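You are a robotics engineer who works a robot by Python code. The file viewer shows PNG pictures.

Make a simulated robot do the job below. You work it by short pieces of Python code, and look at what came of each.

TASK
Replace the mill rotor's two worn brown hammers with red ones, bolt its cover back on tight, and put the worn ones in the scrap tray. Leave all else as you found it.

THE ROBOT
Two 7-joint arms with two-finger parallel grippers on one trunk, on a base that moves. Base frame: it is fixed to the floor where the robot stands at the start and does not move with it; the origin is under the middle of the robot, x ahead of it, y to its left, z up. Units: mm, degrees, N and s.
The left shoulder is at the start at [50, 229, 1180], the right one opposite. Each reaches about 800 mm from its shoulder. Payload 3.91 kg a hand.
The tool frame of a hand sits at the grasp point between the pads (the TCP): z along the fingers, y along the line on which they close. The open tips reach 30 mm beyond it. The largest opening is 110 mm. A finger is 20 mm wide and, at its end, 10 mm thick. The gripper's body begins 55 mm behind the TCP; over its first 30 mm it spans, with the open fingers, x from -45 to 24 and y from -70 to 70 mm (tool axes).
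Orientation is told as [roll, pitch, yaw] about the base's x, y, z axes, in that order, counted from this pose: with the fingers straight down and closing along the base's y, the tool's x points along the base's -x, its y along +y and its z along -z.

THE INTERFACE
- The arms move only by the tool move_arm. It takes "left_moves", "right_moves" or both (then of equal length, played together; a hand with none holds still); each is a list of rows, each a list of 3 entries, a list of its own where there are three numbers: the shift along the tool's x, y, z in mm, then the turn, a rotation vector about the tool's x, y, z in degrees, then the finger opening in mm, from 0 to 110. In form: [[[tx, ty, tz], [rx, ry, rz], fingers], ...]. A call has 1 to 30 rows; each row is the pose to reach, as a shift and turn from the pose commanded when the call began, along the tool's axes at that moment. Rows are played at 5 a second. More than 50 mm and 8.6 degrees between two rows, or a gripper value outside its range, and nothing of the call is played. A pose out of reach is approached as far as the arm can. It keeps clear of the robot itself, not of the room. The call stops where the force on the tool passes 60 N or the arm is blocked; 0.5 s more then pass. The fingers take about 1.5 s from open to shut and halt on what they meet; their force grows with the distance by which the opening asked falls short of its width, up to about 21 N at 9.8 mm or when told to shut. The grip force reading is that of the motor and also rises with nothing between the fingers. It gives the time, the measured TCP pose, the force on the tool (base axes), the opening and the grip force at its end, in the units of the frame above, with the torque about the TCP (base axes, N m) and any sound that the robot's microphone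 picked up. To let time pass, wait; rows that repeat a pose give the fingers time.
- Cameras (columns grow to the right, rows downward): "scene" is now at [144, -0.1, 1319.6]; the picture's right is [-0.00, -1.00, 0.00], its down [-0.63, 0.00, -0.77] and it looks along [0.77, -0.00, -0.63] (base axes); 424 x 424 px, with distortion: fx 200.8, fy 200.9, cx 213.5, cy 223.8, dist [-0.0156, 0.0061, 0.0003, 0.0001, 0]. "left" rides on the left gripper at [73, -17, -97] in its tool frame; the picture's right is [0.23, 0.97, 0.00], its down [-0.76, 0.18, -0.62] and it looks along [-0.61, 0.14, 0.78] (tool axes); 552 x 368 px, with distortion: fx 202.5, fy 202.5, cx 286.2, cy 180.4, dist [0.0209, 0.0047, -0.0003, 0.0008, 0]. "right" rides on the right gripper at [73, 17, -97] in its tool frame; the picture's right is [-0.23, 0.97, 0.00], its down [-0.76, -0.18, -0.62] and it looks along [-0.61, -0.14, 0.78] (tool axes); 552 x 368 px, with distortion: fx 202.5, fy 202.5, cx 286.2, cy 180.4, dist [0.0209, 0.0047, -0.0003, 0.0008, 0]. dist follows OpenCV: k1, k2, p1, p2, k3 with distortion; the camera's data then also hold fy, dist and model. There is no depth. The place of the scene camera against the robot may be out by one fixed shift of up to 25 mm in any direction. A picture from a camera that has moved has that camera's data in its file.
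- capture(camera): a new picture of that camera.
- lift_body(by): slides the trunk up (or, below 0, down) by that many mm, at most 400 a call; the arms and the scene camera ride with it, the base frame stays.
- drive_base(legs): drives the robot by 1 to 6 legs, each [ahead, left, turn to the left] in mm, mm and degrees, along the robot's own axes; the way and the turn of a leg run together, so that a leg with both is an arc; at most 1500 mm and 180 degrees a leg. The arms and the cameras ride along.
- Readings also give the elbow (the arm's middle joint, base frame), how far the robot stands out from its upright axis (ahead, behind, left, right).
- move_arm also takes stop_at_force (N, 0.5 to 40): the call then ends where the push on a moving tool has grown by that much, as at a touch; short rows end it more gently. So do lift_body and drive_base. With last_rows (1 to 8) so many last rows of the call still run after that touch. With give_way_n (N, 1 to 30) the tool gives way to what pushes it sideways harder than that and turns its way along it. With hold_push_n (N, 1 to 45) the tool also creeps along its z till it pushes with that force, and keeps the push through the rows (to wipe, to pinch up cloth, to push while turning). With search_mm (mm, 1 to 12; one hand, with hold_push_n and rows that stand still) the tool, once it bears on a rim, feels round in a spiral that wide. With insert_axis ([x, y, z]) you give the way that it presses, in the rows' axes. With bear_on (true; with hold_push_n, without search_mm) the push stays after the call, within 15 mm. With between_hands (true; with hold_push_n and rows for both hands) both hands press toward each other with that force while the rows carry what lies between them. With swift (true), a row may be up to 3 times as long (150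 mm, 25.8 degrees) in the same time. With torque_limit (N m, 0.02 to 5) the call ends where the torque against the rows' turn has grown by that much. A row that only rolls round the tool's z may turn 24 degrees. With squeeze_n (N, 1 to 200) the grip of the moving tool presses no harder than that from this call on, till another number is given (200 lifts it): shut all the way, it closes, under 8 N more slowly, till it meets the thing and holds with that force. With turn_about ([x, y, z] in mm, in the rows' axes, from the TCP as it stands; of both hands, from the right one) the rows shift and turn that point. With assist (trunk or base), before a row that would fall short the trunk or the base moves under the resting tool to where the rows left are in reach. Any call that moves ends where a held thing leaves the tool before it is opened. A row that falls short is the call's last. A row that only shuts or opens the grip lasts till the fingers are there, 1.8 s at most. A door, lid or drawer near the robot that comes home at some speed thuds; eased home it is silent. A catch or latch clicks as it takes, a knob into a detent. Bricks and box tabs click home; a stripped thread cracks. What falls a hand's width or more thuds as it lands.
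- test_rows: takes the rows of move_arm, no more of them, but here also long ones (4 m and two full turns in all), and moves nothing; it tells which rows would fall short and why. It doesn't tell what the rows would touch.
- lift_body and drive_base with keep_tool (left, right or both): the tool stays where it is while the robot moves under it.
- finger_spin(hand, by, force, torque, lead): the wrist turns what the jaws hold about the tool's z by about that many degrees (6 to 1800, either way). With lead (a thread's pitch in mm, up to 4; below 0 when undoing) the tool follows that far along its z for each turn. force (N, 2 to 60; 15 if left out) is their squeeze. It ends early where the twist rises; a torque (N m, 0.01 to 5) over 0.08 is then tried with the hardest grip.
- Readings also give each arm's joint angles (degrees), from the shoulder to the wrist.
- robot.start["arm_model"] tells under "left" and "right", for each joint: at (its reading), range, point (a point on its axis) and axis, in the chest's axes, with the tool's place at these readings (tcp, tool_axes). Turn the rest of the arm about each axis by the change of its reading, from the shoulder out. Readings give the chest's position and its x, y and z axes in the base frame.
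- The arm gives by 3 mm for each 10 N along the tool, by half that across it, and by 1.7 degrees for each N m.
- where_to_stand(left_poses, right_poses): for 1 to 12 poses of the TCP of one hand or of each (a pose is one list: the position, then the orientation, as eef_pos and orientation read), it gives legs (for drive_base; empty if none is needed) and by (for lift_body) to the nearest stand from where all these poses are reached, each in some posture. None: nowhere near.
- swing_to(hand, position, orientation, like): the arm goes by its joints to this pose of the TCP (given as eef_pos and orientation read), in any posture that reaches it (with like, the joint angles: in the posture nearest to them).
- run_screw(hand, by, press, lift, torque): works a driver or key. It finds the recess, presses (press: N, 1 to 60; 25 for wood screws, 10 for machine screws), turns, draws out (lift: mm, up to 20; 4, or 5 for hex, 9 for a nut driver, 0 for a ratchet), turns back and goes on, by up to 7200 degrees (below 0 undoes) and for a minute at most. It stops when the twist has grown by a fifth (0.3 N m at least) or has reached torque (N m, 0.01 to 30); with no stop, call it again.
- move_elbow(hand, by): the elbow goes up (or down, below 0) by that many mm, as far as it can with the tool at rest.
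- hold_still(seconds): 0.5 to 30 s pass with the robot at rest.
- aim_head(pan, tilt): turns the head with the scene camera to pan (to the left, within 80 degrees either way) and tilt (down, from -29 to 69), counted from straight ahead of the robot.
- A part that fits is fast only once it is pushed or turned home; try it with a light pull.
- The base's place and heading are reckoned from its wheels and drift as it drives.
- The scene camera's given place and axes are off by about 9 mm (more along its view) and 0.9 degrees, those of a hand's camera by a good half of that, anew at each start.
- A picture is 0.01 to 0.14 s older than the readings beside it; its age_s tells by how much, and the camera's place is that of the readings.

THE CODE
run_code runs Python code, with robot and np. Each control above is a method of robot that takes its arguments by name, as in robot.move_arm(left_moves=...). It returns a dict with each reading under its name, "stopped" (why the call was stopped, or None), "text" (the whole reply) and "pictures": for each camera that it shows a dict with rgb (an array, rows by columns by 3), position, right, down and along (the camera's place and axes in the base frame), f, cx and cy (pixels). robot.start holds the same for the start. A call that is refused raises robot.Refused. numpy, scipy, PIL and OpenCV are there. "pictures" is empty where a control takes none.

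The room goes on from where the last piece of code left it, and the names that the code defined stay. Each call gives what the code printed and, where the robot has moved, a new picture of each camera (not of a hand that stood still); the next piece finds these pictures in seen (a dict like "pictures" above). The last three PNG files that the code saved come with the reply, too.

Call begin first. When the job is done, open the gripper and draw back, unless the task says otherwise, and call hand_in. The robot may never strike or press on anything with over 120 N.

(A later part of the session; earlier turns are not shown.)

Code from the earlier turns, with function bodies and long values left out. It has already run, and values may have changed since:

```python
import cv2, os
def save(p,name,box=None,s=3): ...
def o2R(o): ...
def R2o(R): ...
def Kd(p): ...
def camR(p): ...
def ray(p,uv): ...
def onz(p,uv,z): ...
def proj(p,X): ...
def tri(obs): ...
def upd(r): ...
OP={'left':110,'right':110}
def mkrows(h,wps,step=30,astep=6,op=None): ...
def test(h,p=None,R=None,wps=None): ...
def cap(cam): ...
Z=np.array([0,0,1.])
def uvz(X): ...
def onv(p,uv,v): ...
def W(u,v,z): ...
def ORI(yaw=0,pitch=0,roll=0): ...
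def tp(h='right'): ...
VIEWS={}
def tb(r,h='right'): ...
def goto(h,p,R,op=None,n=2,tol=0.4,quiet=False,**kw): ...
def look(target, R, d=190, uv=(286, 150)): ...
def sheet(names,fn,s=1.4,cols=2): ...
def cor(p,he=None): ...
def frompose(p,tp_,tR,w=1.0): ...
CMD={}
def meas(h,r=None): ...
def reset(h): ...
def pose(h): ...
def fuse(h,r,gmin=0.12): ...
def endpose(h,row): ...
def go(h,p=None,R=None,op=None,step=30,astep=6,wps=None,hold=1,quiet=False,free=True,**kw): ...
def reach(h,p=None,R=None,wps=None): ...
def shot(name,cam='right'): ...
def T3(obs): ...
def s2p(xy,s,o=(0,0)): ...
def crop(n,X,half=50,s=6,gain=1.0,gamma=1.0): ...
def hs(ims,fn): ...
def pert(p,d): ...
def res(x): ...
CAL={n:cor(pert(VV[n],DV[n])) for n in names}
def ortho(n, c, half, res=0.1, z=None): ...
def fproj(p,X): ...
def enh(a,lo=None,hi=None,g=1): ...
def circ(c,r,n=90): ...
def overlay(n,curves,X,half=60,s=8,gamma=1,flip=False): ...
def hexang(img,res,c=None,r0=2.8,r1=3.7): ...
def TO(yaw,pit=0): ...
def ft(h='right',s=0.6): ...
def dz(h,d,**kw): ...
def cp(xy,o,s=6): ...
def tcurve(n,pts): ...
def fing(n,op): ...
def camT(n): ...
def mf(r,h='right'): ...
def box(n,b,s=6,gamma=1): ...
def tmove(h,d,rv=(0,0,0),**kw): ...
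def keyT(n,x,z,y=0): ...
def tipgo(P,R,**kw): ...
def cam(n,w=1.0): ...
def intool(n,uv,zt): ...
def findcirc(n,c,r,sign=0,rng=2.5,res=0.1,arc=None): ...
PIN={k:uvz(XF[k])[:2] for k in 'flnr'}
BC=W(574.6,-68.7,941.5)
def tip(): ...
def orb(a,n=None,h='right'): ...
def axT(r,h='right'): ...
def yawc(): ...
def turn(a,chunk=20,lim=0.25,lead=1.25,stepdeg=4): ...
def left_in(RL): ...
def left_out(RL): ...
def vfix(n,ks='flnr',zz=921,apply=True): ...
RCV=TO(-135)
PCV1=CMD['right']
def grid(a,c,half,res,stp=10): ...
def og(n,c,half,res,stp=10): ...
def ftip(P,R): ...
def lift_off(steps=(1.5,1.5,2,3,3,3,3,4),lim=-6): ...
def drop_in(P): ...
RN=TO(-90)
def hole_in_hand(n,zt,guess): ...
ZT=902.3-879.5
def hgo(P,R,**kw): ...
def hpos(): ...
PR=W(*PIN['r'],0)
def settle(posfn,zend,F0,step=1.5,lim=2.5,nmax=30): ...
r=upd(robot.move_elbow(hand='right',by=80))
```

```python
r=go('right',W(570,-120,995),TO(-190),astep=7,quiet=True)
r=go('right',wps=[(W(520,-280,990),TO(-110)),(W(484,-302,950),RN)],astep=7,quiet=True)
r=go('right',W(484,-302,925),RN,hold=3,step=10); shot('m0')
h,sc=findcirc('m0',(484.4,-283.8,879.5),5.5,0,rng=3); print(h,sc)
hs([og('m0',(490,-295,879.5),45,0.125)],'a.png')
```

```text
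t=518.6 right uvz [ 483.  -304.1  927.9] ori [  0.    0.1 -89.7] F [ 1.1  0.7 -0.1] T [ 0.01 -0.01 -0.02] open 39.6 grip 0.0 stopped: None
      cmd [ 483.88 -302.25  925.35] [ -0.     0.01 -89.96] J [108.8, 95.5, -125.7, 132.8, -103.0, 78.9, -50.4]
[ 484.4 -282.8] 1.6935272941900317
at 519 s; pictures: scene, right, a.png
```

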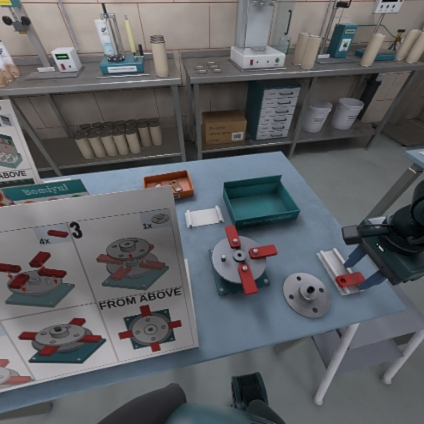

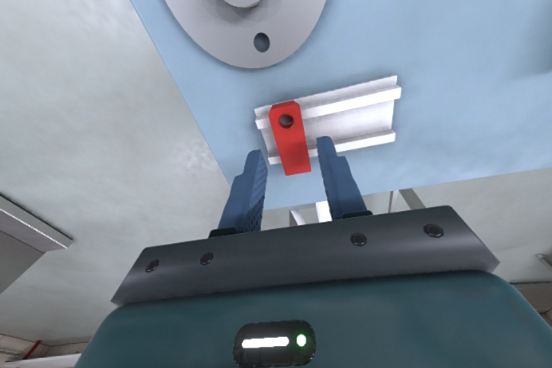

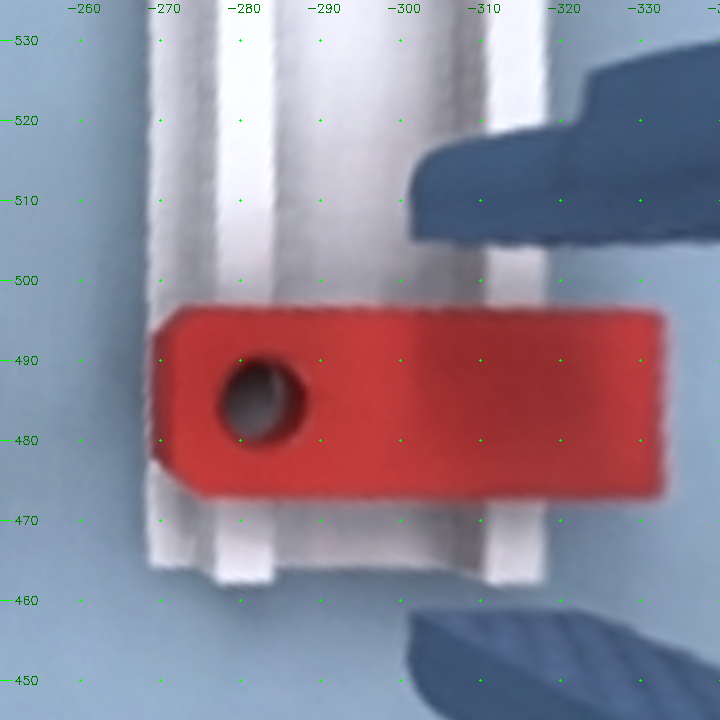

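```python
r=go('right',W(484.6,-301,902.3),RN,step=6,hold=2,stop_at_force=3,free=False)
assert not r['stopped']
r=go('right',None,None,op=0,hold=4,free=False); print(mf(r)); shot('m1')
r=dz('right',6,step=3,hold=3,free=False,quiet=True); print(mf(r))
r=dz('right',75,step=12,hold=3); print(mf(r)); shot('m2')
for n in ('m1','m2'): print(hole_in_hand(n,ZT,(18,0)))
r=go('right',W(565,-140,995),TO(-180),astep=6,step=20,quiet=True)
r=go('right',W(574.4,-40,990),TO(-245),astep=6,step=20); print(uvz(np.array(r['right_elbow'])))
r=upd(robot.move_elbow(hand='right',by=1360-uvz(np.array(r['right_elbow']))[2])); print(r['right_joint angles'],uvz(np.array(r['right_elbow'])),r['stopped'])
RLh=TO(-270); PL=W(*PIN['l'],0); HH=np.array([18,0.1,32.8])
assert reach('right',wps=[(PL+Z*945-RLh@HH,RLh),(PL+Z*902-RLh@HH,RLh)])
r=hgo(PL+Z*945,RLh,hold=3,step=10,astep=4); shot('m3'); vfix('m3','frn')
print(hole_in_hand('m3',ZT,(18,0)))
ims=[]
for n in ('m1','m3'):
    c=hole_in_hand(n,ZT,(18,0))[2]; ims.append(overlay(n,[circ(c,5.5)],W(*c),30,11,.8))
hs(ims,'a.png')
```

```text
t=520.1 right uvz [ 483.8 -301.   902.4] ori [  0.    0.1 -89.7] F [-0.4  0.   0.6] T [ 0.02 -0.01 -0.02] open 39.6 grip 0.1 stopped: None
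      cmd [ 484.6 -301.   902.3] [  0.  -0. -90.] J [105.6, 93.0, -128.2, 131.4, -106.0, 73.8, -48.7]
t=521.7 right uvz [ 483.8 -301.   902.3] ori [  0.    0.1 -89.8] F [ 0.3 -0.2  0.3] T [ 0.03 -0.02 -0.04] open 23.8 grip 20.9 stopped: None
      cmd [ 484.6 -301.   902.3] [  0.  -0. -90.] J [105.6, 93.0, -128.2, 131.3, -106.0, 73.8, -48.7]
[ 0.13 -0.08  0.16]
[ 0.25  0.02 -1.09]
t=525.2 right uvz [ 484.1 -300.1  984. ] ori [  0.    0.1 -89.7] F [ 0.1 -0.6 -0.6] T [0.01 0.02 0.  ] open 23.8 grip 21.0 stopped: None
      cmd [ 484.54 -300.89  983.38] [ -0.     0.01 -89.96] J [111.7, 96.9, -115.1, 135.1, -94.3, 89.3, -50.8]
[ 0.16 -0.18 -0.96]
(array([16.8, -0.3, 22.8]), np.float64(1.8285663682356477), (np.float64(484.3), np.float64(-284.2), np.float64(879.5)))
(array([16.5, -0.1, 22.8]), np.float64(2.4274211588983707), (np.float64(484.4332470789715), np.float64(-284.38217401918655), np.float64(960.5877704054577)))
t=531.4 right uvz [574.2 -39.6 989.8] ori [  0.2   0.  115.3] F [-0.3 -0.2 -1.3] T [ 0.01 -0.    0.  ] open 23.8 grip 21.4 stopped: None
      cmd [574.37 -39.95 989.98] [  0.02   0.   115.04] J [103.4, 35.0, -107.0, 118.2, -84.3, 76.8, 146.3]
[ 510.81 -326.95 1244.7 ]
[128.5, 21.4, -135.8, 118.2, -65.4, 51.1, 138.9] [ 490.5  -263.18 1360.5 ] None
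t=534.8 right uvz [576.3 -15.7 977. ] ori [ 0.1  0.  90.1] F [ 0.2  0.5 -1.1] T [-0.01 -0.01  0.01] open 23.8 grip 20.8 stopped: None
      cmd [574.7  -14.93 977.7 ] [ 0.01  0.   90.01] J [126.2, 16.1, -135.2, 115.6, -65.0, 49.0, 166.0]
pin offsets [[-0.3, 1.1], [-0.2, 2.0], [-0.7, 1.1]] -> [-0.3  1.1]
(array([16.4, -0.1, 22.8]), np.float64(1.9223604721007033), (np.float64(574.8023238136799), np.float64(-31.334428202001234), np.float64(954.9040033951442)))
m1 origin (255, 109) scale 11
m3 origin (255, 109) scale 11
at 535 s; pictures: scene, right, a.png
```

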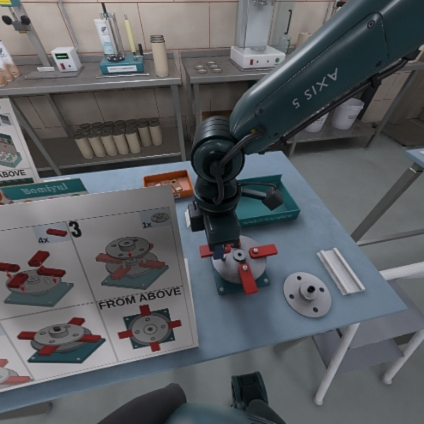

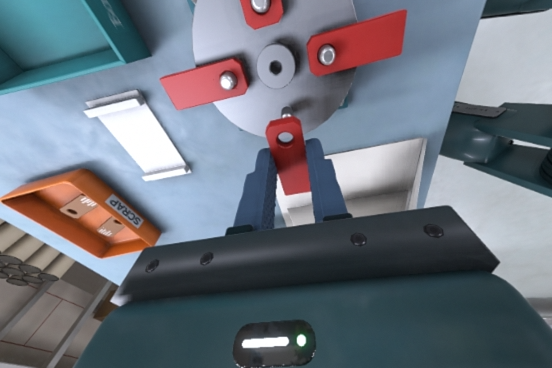

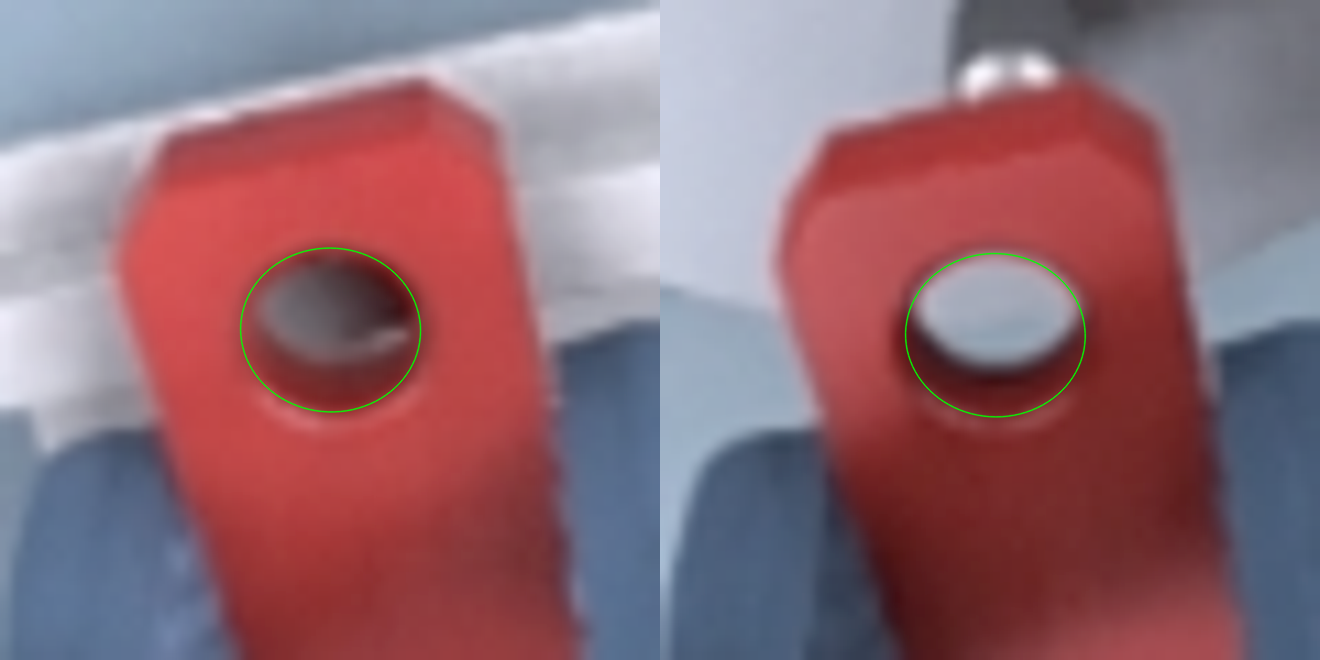

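```python
HH=np.array([16.4,-0.1,32.8])
r=hgo(PL+Z*926,RLh,step=6,hold=3,free=False); shot('m4'); vfix('m4','fn')
r=hgo(PL+Z*924,RLh,hold=1,free=False,quiet=True)
r=settle(hpos,899,-1.0); shot('m5'); print(r['right_joint angles'])
hs([box('m5',(210,60,370,220),5,.8)],'a.png')
```

```text
t=536.3 right uvz [576.  -16.8 958.2] ori [ 0.1  0.  90.2] F [ 0.8 -0.4 -0.5] T [ 0.02 -0.02  0.02] open 23.8 grip 21.3 stopped: None
      cmd [574.29 -16.43 958.8 ] [-0.  0. 90.] J [124.2, 15.0, -136.9, 115.3, -67.5, 46.6, 167.4]
pin offsets [[-0.5, 0.9], [-1.3, 1.4]] -> [-0.9   1.15]
[574.39 -32.83 922.5 ] [-0.09  0.06 -0.76] 23.8
[574.39 -32.83 921.  ] [ 0.46 -0.3  -0.16] 23.8
[574.39 -32.83 919.5 ] [ 0.55 -2.1   2.24] 23.8
[123.5, 13.8, -137.2, 115.0, -68.1, 46.0, 168.4]
at 540 s; pictures: scene, right, a.png
```

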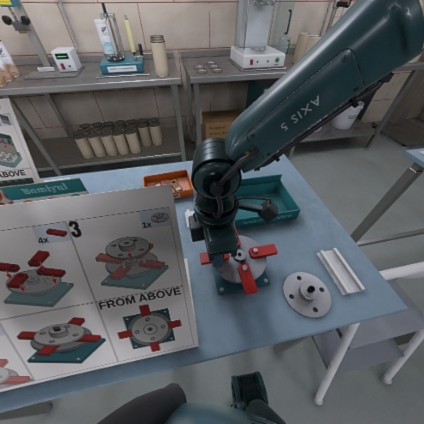

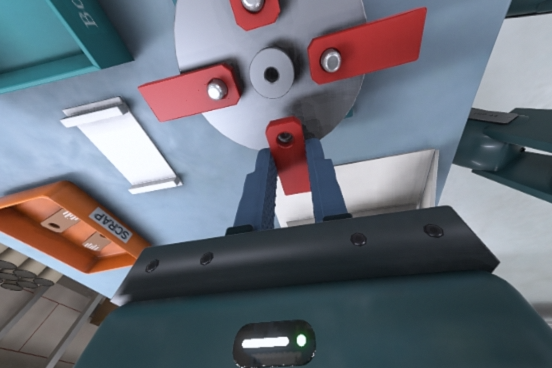

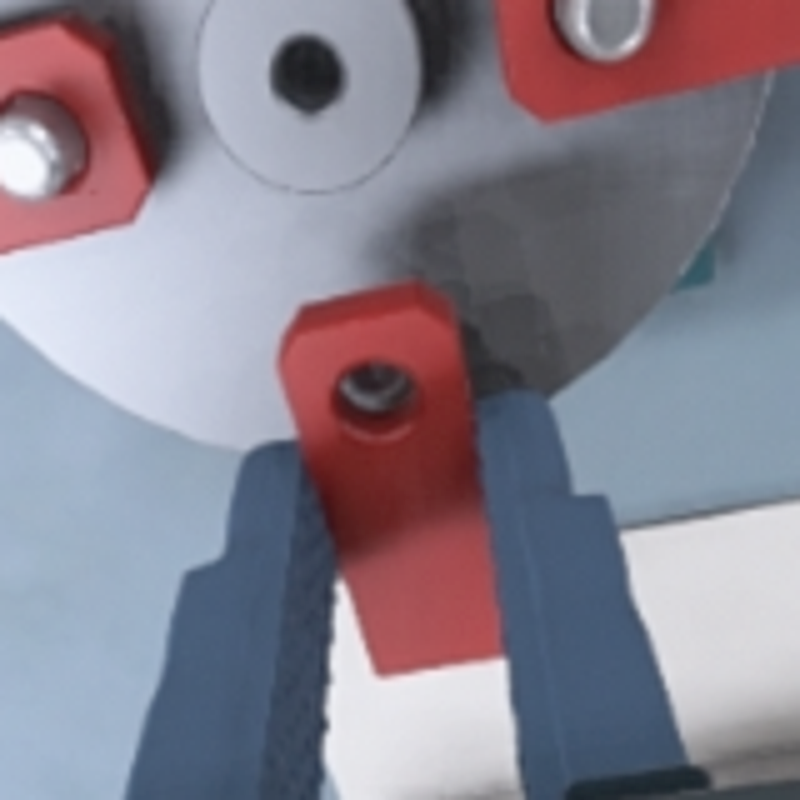

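```python
r=go('right',CMD['right'][0]+W(0.2,-0.9,0.3),None,hold=3,free=False,quiet=True); print(mf(r))
r=settle(hpos,899,-1.0); shot('m6'); print(r['right_joint angles'])
hs([box('m6',(210,60,370,220),5,.8)],'a.png')
```

```text
[ 0.46 -0.31  0.42]
[574.59 -33.73 918.3 ] [ 0.12  0.17 -1.24] 23.8
[574.59 -33.73 916.8 ] [ 0.02  0.35 -0.82] 23.8
[574.59 -33.73 915.3 ] [-0.01  0.41 -0.85] 23.8
[574.59 -33.73 913.8 ] [-0.14 -0.09 -0.25] 23.8
[574.59 -33.73 912.3 ] [ 0.04  0.27 -0.67] 23.8
[574.59 -33.73 910.8 ] [-0.06 -0.21 -1.15] 23.8
[574.59 -33.73 909.3 ] [-0.13  0.16 -1.09] 23.8
[574.59 -33.73 907.8 ] [ 0.22 -0.16 -1.03] 23.8
[574.59 -33.73 906.3 ] [-1.53 -1.22 -0.6 ] 23.8
[574.46 -33.83 904.8 ] [-0.53 -0.28 -0.78] 23.8
[574.46 -33.83 903.3 ] [-0.6  -0.78  0.57] 23.8
[574.46 -33.83 901.8 ] [-0.71 -0.91  4.96] 23.8
[121.6, 13.1, -138.7, 114.5, -70.3, 43.8, 169.6]
at 551 s; pictures: scene, right, a.png
```

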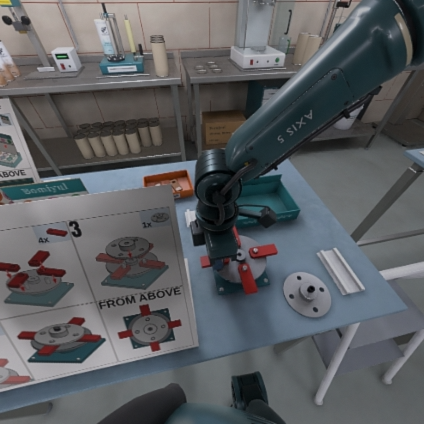

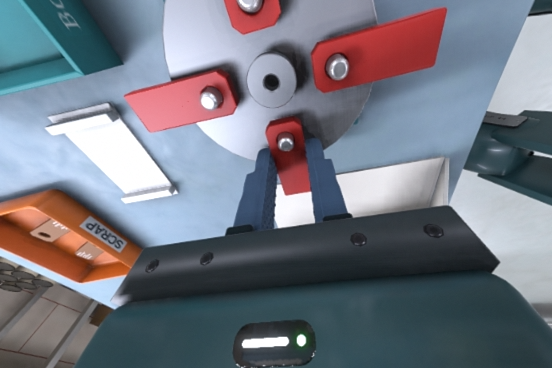

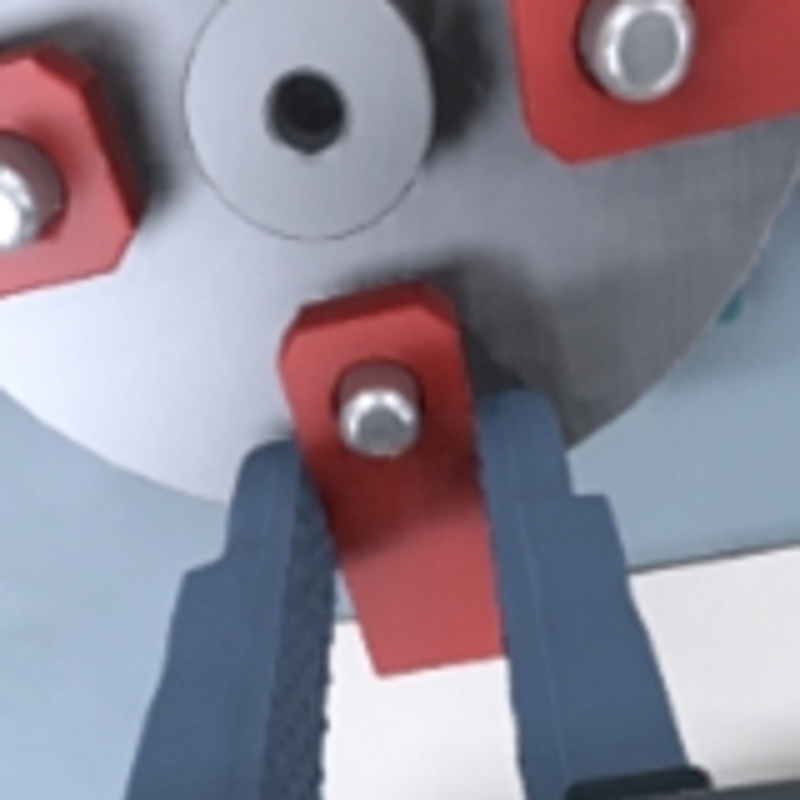

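```python
r=dz('right',1.2,free=False,quiet=True)
r=go('right',None,None,op=40,hold=3,free=False,quiet=True)
r=dz('right',45,step=12,quiet=True)
r=go('right',W(565,-68,990),TO(-225),op=56,quiet=True)
r=go('right',W(560,-68,985),TO(-180,10),hold=2); shot('m7')
pc,Rc_=PCV1; print(uvz(pc))
r=go('right',W(478,-198,985),RCV,quiet=True)
r=go('right',W(478,-198,925),RCV,hold=3,step=15); shot('v5')
def coverholes(n,c,zt):
    out={}
    for k,d in dict(f=(36,0),l=(0,36),n=(-36,0),r=(0,-36)).items():
        h,sc=findcirc(n,(c[0]+d[0],c[1]+d[1],zt),5.3,1,rng=3); out[k]=(h-d).round(1)
    return out
print(coverholes('v5',(478,-198),863.5), findcirc('v5',(478,-198,863.5),50,0,rng=3))
hs([og('m7',(574.4,-68.4,913.5),100,0.25,20),og('v5',(478,-198,863.5),60,0.15)],'a.png')
```

```text
t=558.6 right uvz [559.2 -64.9 985.2] ori [   0.2   10.  -180.1] F [-0.1  0.7 -0.1] T [0.01 0.01 0.01] open 55.5 grip 0.1 stopped: None
      cmd [559.9  -67.63 985.02] [   0.02   10.   -180.01] J [120.2, 35.0, -126.2, 130.2, -92.6, 61.3, 91.3]
[ 477.8  -197.94  895.01]
t=562.3 right uvz [ 478.2 -196.1  924.5] ori [   0.     0.  -135.1] F [-0.3 -0.9  0.2] T [-0.02  0.02  0.  ] open 55.5 grip 0.1 stopped: None
      cmd [ 478.02 -197.77  924.94] [  -0.      0.   -135.01] J [103.3, 73.4, -124.4, 141.1, -105.0, 73.6, 24.4]
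{'f': array([ 478.6, -199. ]), 'l': array([ 478.5, -199.2]), 'n': array([ 478.7, -199. ]), 'r': array([ 478.8, -198.7])} (array([ 478.4, -199.2]), np.float64(1.1669691232254225))
at 562 s; pictures: scene, right, a.png
```

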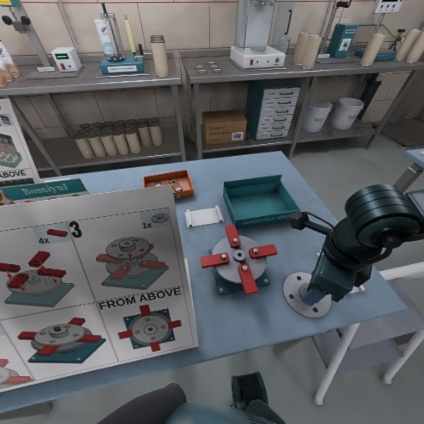

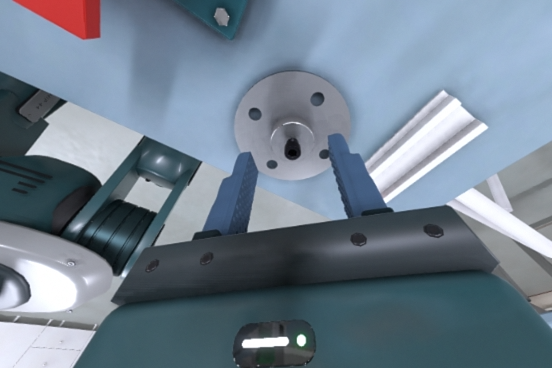

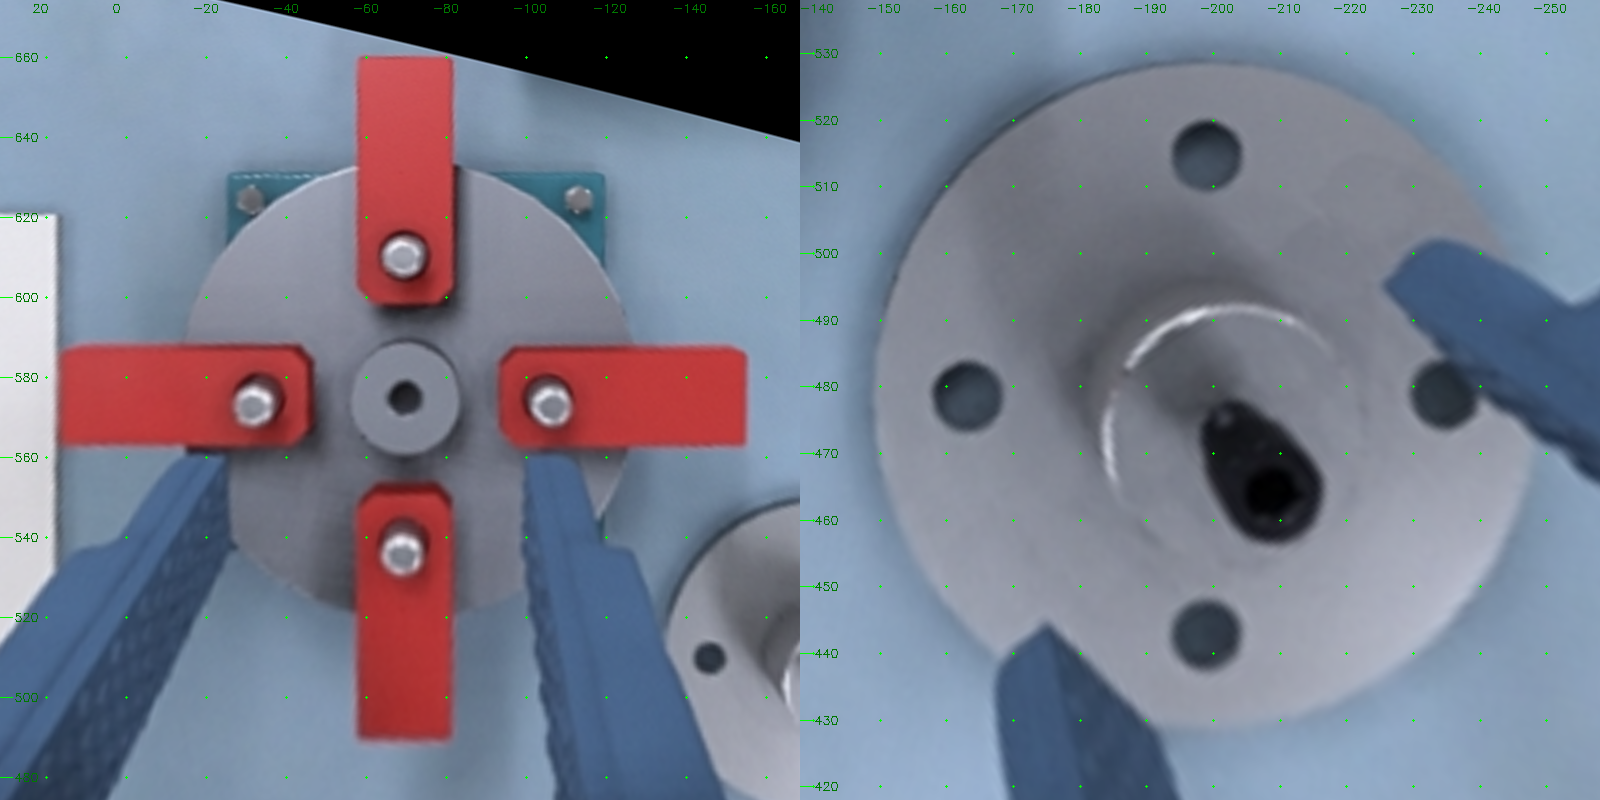

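```python
r=go('right',W(478.6,-199.0,895.8),RCV,step=6,hold=2,stop_at_force=3,free=False)
assert not r['stopped']
r=go('right',None,None,op=0,hold=4,free=False); print(mf(r)); shot('v6')
r=dz('right',10,step=3,hold=3,free=False,quiet=True); print(mf(r))
r=go('right',W(478.6,-199,982),None,step=8,hold=2); shot('v7')
def cov_in_hand(n,zt=32.8):
    p=VIEWS[n]; c=uvz(p['tp']+p['tR']@np.array([0,0,zt])); o=coverholes(n,c,c[2])
    return {k:(o[k]-c[:2]).round(1) for k in 'fl'}
for n in ('v2','v3','v6','v7'): print(n,cov_in_hand(n))
xo=RCV[:,0]
r=go('right',W(574.4,-68.4,980)-xo*45,RCV,step=8,hold=3); shot('v8'); vfix('v8','fl',apply=False)
print(cov_in_hand('v8'))
hs([overlay('v8',[circ((*PIN[k],921),4.1) for k in 'fl'],W(574,-68,921),70,6,.8)],'a.png')
```

```text
t=564.0 right uvz [ 478.7 -197.2  896.8] ori [   0.     0.  -135.1] F [-0.4  0.3 -0.1] T [ 0.    0.04 -0.05] open 55.5 grip 0.1 stopped: None
      cmd [ 478.6 -199.   895.8] [   0.    0. -135.] J [100.2, 72.2, -126.5, 139.2, -109.0, 70.5, 25.1]
t=565.6 right uvz [ 478.5 -197.1  896.7] ori [   0.     0.  -135.1] F [-0.2 -0.3  0.5] T [0.01 0.02 0.02] open 35.7 grip 21.4 stopped: None
      cmd [ 478.6 -199.   895.8] [   0.    0. -135.] J [100.2, 72.2, -126.5, 139.2, -109.0, 70.4, 25.1]
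[-0.15  0.23  0.09]
[-0.01 -0.31 -3.82]
t=569.6 right uvz [ 478.4 -198.1  981.5] ori [   0.     0.  -135.1] F [ 0.  -0.2 -3.4] T [-0.02  0.01 -0.01] open 35.7 grip 21.4 stopped: None
      cmd [ 478.58 -198.9   981.94] [  -0.      0.   -135.01] J [107.0, 77.2, -111.8, 143.5, -92.1, 84.0, 21.4]
v2 {'f': array([-0.4, -0.4]), 'l': array([-0.8,  0.1])}
v3 {'f': array([-0.5, -0.4]), 'l': array([-0.8,  0.1])}
v6 {'f': array([-0.5, -0.1]), 'l': array([-0.6, -0.1])}
v7 {'f': array([-2.7, -3. ]), 'l': array([-1.8,  0.1])}
t=573.3 right uvz [544.3 -96.8 979.4] ori [   0.     0.  -135.1] F [-0.6  0.5 -3.3] T [ 0.   -0.03 -0.04] open 35.7 grip 20.9 stopped: None
      cmd [542.78 -99.81 979.93] [   0.      0.   -135.01] J [103.7, 48.1, -109.1, 128.5, -88.3, 77.5, 34.5]
pin offsets [[-1.7, -2.2], [-2.3, -1.0]] -> [-2.  -1.6]
{'f': array([-0.3,  0.1]), 'l': array([-0.6,  0. ])}
v8 origin (206, 11) scale 6
at 573 s; pictures: scene, right, a.png
```

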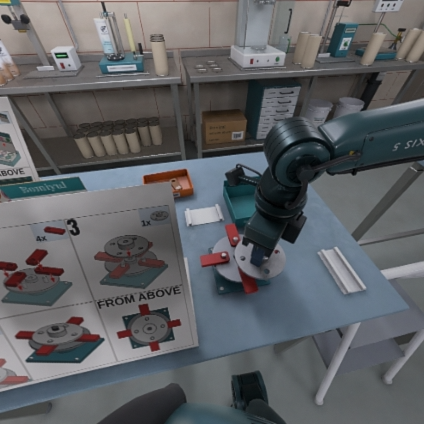

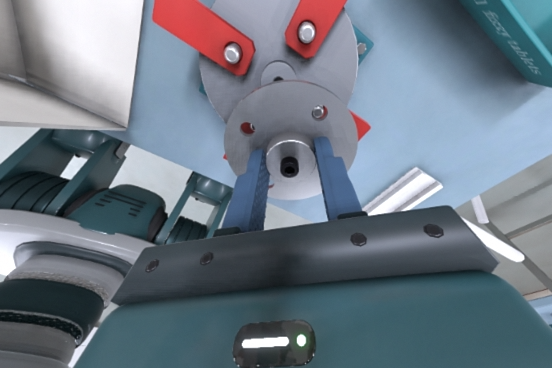

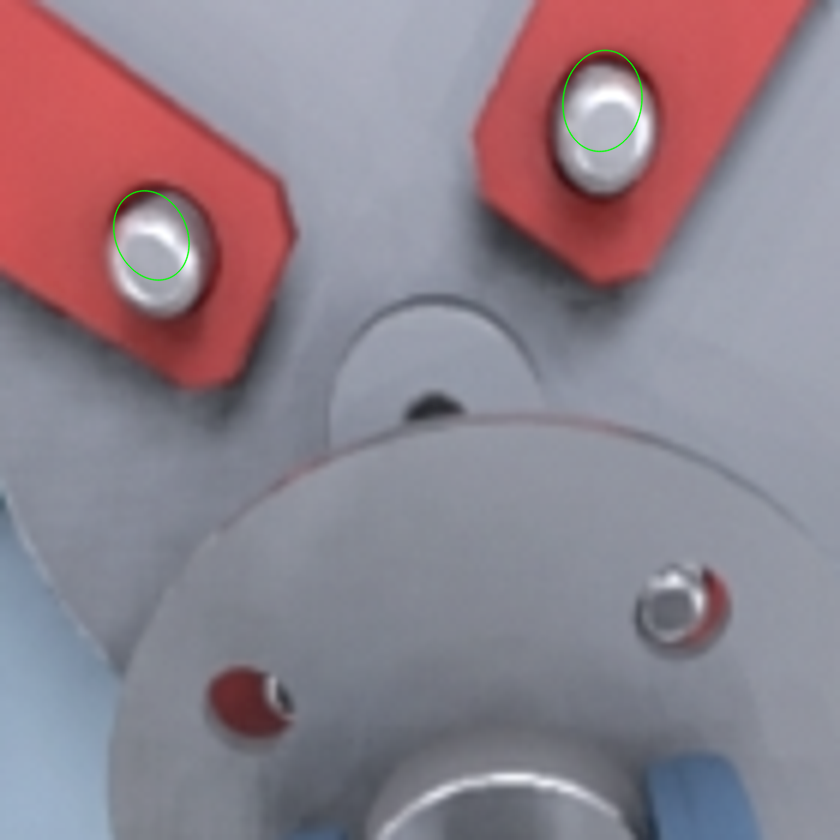

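```python
vfix('v8','fl')
r=go('right',W(574.4,-68.4,980),RCV,step=8,hold=1,free=False,quiet=True)
r=go('right',W(574.4,-68.4,965.3),RCV,step=5,hold=3,free=False,stop_at_force=3); shot('v9')
def reg(n1,n2,c,half):
    a=ortho(n1,c,half,0.2).astype(np.float32); b=ortho(n2,c,half+4,0.2).astype(np.float32)
    m=cv2.matchTemplate(b,a,cv2.TM_CCOEFF_NORMED); _,mx,_,loc=cv2.minMaxLoc(m)
    return np.array([-(loc[1]-20)*.2,-(loc[0]-20)*.2]),round(mx,2)
print(VIEWS['v1']['tp']-VIEWS['v9']['tp'])
for c,hf in [((625,-17,870),12),((650,-68,913),18),((625,-120,870),8)]: print(reg('v1','v9',c,hf))
hs([box('v1',(170,0,400,220),3,.8),box('v9',(170,0,400,220),3,.8)],'a.png')
```

```text
pin offsets [[-1.7, -2.2], [-2.3, -1.0]] -> [-2.  -1.6]
t=576.3 right uvz [570.6 -70.  966.2] ori [   0.     0.  -135.1] F [ 0.5 -1.1 -4.2] T [-0.02  0.03 -0.01] open 35.7 grip 20.9 stopped: None
      cmd [574.4 -68.4 965.3] [  -0.    0. -135.] J [100.7, 40.9, -108.3, 120.9, -88.8, 76.3, 34.3]
[0. 0. 0.]
(array([2. , 0.6]), 0.93)
(array([1.4, 0.8]), 0.9)
(array([2.8, 1.4]), 0.95)
at 576 s; pictures: scene, right, a.png
```

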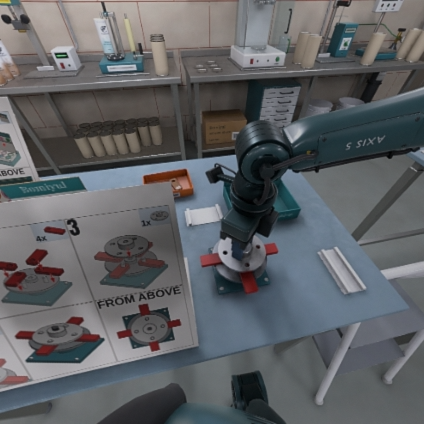

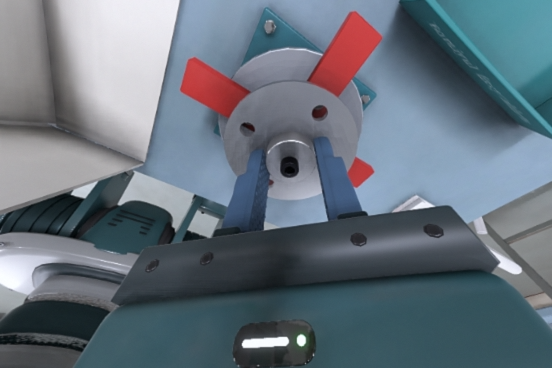

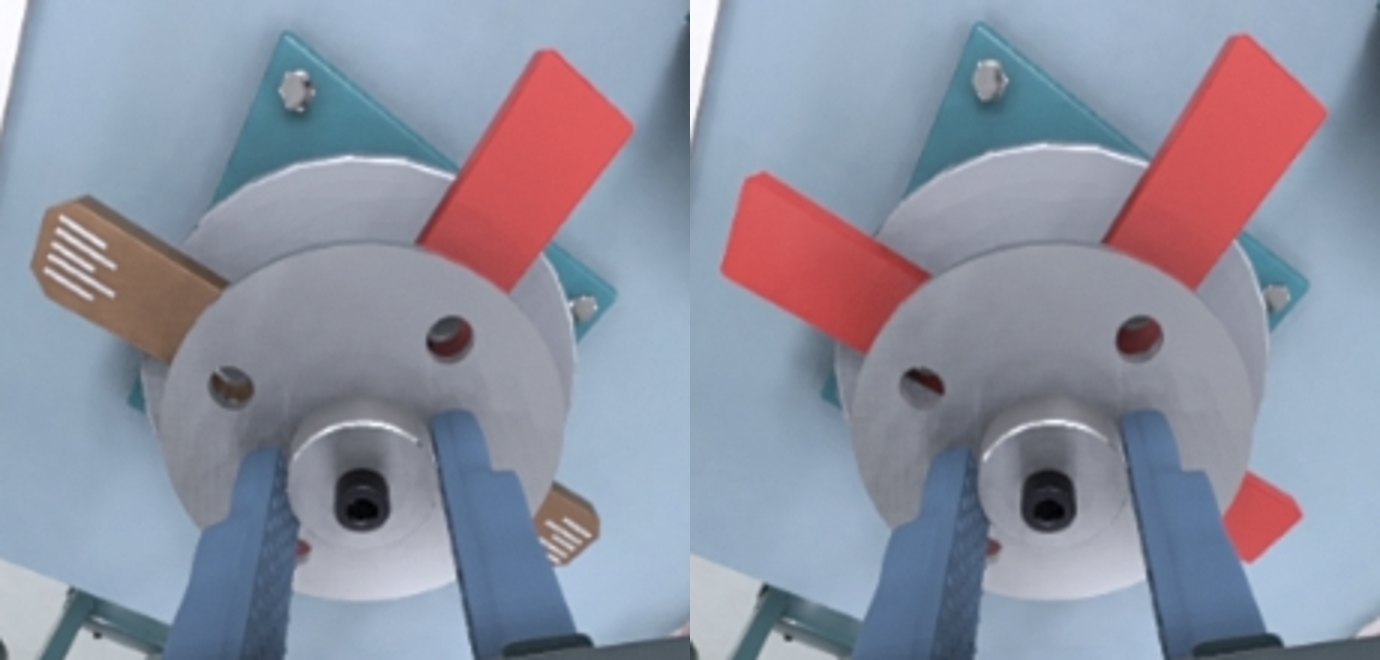

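```python
for it in range(4):
    CAL.pop('v9',None); shot('v9'); VIEWS['v9']['tp'],VIEWS['v9']['tR']=VIEWS['v1']['tp'],VIEWS['v1']['tR']
    d=np.mean([reg('v1','v9',c,hf)[0] for c,hf in [((625,-17,870),12),((650,-68,913),18),((650,-68,913),18)]],0)+[0.4,-0.1]; print(d)
    if np.hypot(*d)<0.45: break
    r=go('right',CMD['right'][0]+W(d[0],d[1],0)*0.8,None,hold=3,free=False,quiet=True)
r=settle(tp,949,-3.8,step=1.5,lim=3.2); shot('v10')
hs([box('v0',(200,60,380,220),4,.8),box('v10',(200,60,380,220),4,.8)],'a.png')
```

```text
[2.   0.63]
[ 0.93 -0.17]
[0.13 0.17]
[576.75 -68.03 963.8 ] [ 0.04  0.23 -4.2 ] 35.7
[576.75 -68.03 962.3 ] [-0.06  0.14 -4.31] 35.7
[576.75 -68.03 960.8 ] [-0.28 -0.1  -3.8 ] 35.7
[576.75 -68.03 959.3 ] [-0.04 -0.05 -4.27] 35.7
[576.75 -68.03 957.8 ] [ 0.35  2.06 -1.99] 35.7
[576.77 -67.86 956.3 ] [0.54 2.45 0.85] 35.7
at 584 s; pictures: scene, right, a.png
```

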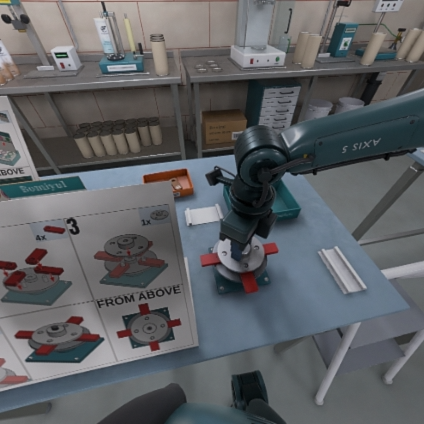

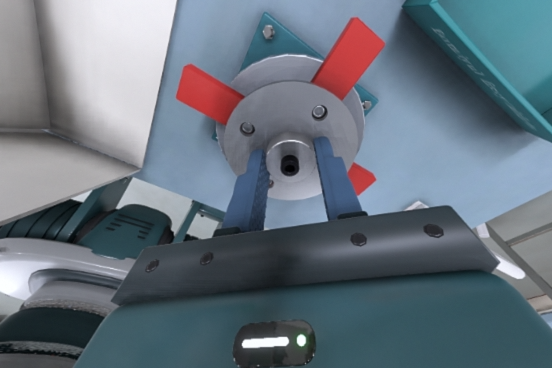

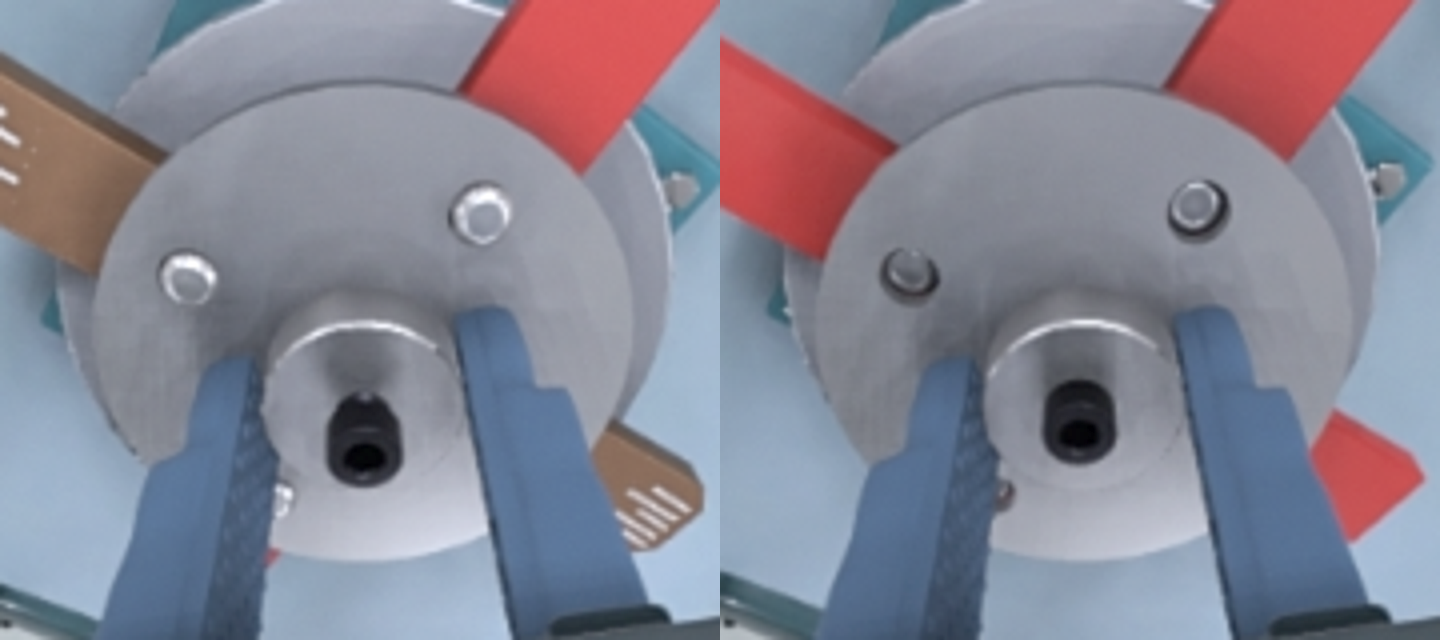

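```python
r=go('right',CMD['right'][0]+W(0.2,0.8,0.3),None,hold=3,free=False,quiet=True); print(mf(r),r['right_wrist_torque'])
r=settle(tp,949,-3.8,step=1.2,lim=4.5); shot('v11'); print(r['right_wrist_torque'])
hs([box('v0',(200,60,380,220),4,.8),box('v11',(200,60,380,220),4,.8)],'a.png')
```

```text
[-0.18  1.42 -3.95] [-0.01, -0.01, -0.01]
[576.97 -67.06 955.4 ] [-1.78  1.08 -3.26] 35.7
[576.83 -66.98 954.2 ] [-2.46  1.22 -3.32] 35.7
[576.64 -66.88 953.  ] [-0.99  0.23 -2.05] 35.7
[576.64 -66.88 951.8 ] [-0.76 -0.67  2.27] 35.7
[0.05, 0.04, -0.04]
at 588 s; pictures: scene, right, a.png
```

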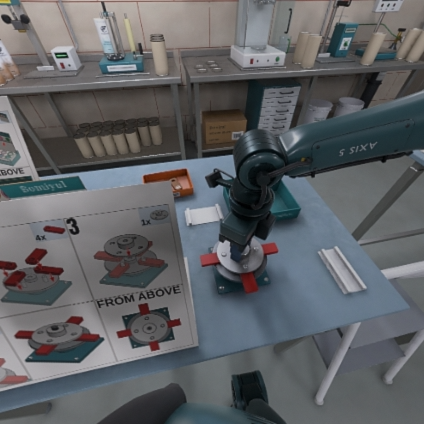

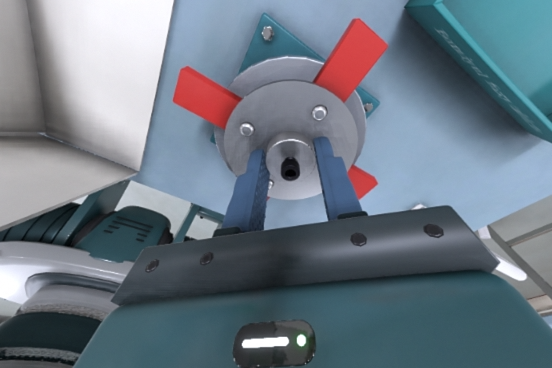

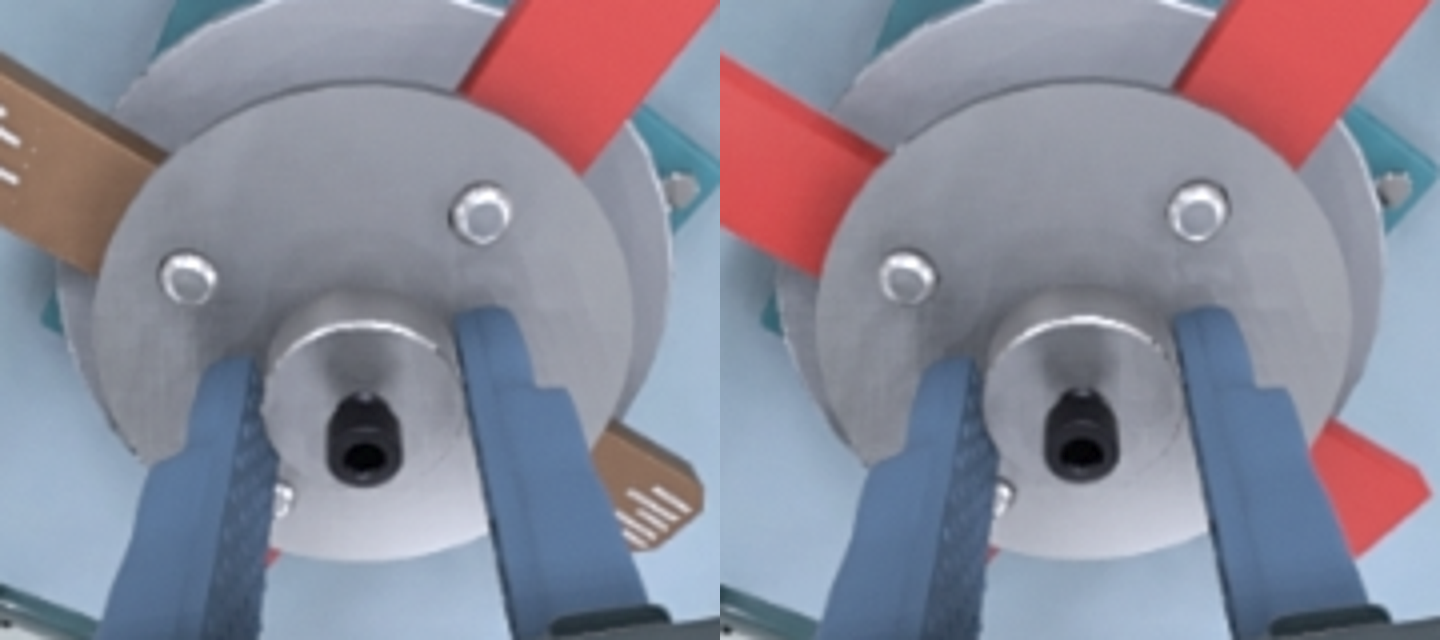

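```python
r=dz('right',0.6,free=False,quiet=True)
r=go('right',None,None,op=56,hold=3,free=False,quiet=True)
r=dz('right',30,step=10,hold=3,free=False,quiet=True); shot('b0'); vfix('b0')
r=go('right',W(574.4,-68.4,971.5),RCV,op=26,step=4,hold=3,free=False); shot('b1'); vfix('b1','fl',apply=False)
hs([overlay('b1',[circ((574.4,-68.4,946.3),6.5),circ((574.4,-68.4,933.5),18)],BC,40,10,.7)],'a.png')
```

```text
pin offsets [[2.1, 2.3], [2.1, 2.5], [2.5, 2.1], [2.5, 2.3]] -> [2.3 2.3]
t=592.9 right uvz [575.8 -68.  971.9] ori [   0.1   -0.1 -135.3] F [-0.1 -0.6  0.3] T [ 0.01 -0.01  0.04] open 25.7 grip 0.0 stopped: None
      cmd [574.4 -68.4 971.5] [  -0.    0. -135.] J [101.8, 40.3, -108.2, 120.1, -87.4, 76.6, 33.8]
pin offsets [[-1.3, -0.9], [-1.5, -0.2]] -> [-1.4  -0.55]
b1 origin (251, 114) scale 10
at 593 s; pictures: scene, right, a.png
```

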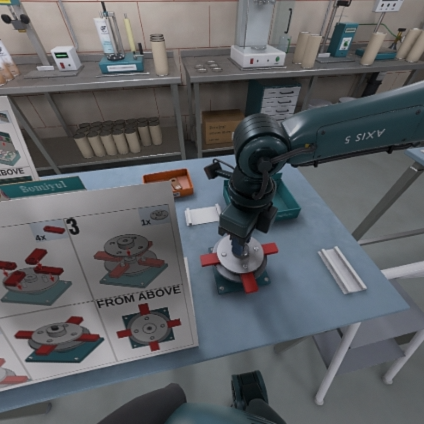

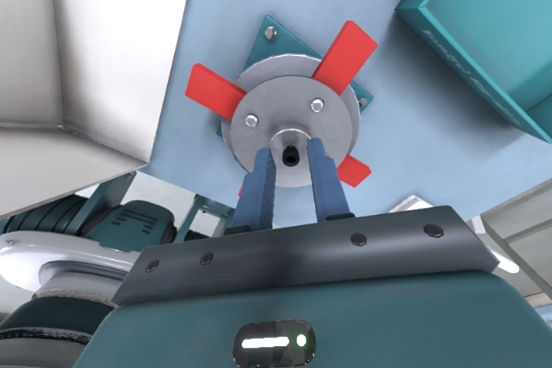

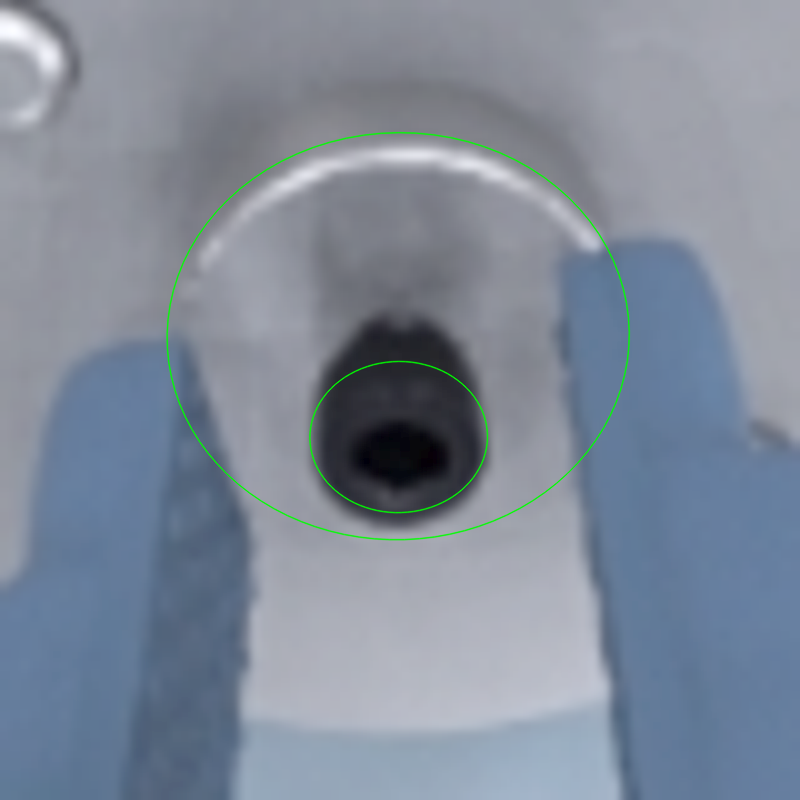

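```python
CMD['right']=(CMD['right'][0]+W(1.0,0.6,0),CMD['right'][1])
r=go('right',W(574.4,-68.4,971.5),RCV,hold=2,free=False,quiet=True)
r=go('right',None,None,op=0,hold=4,free=False); print(mf(r))
r=dz('right',-0.6,hold=3,free=False,quiet=True); print(mf(r))
r=upd(robot.finger_spin(hand='right',by=720,force=21,lead=1.25)); tb(r); print(r['right_joint angles'])
reset('right'); OP['right']=r['right_opening']
shot('b2'); vfix('b2',apply=False)
hs([overlay('b2',[circ((574.4,-68.4,946.3),6.5),circ((574.4,-68.4,933.5),18)],BC,40,10,.7)],'a.png')
```

```text
t=595.2 right uvz [575.4 -68.4 971.6] ori [   0.2    0.  -135.1] F [ 0.8 -2.1  1.2] T [-0.08 -0.06  0.  ] open 12.1 grip 20.6 stopped: None
      cmd [574.4 -68.4 971.5] [  -0.    0. -135.] J [101.8, 40.3, -108.2, 120.3, -87.5, 76.6, 34.0]
[ 1.12 -1.22  0.18]
[ 0.55 -1.24  2.69]
t=638.0 right uvz [574.9 -68.  969. ] ori [   0.3   -0.1 -135.7] F [ 0.5 -0.2 -0.8] T [-0.06 -0.   -0.04] open 19.9 grip 0.0 stopped: None
   >> fingers rolled: 720.0 | strokes: 6
[74.9, 41.5, -78.4, 120.2, -99.1, 97.1, 33.3]
pin offsets [[0.3, 0.1], [0.2, 0.7], [-0.9, 2.1], [1.2, 0.5]] -> [0.25 0.6 ]
b2 origin (251, 117) scale 10
at 638 s; pictures: scene, right, a.png
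```

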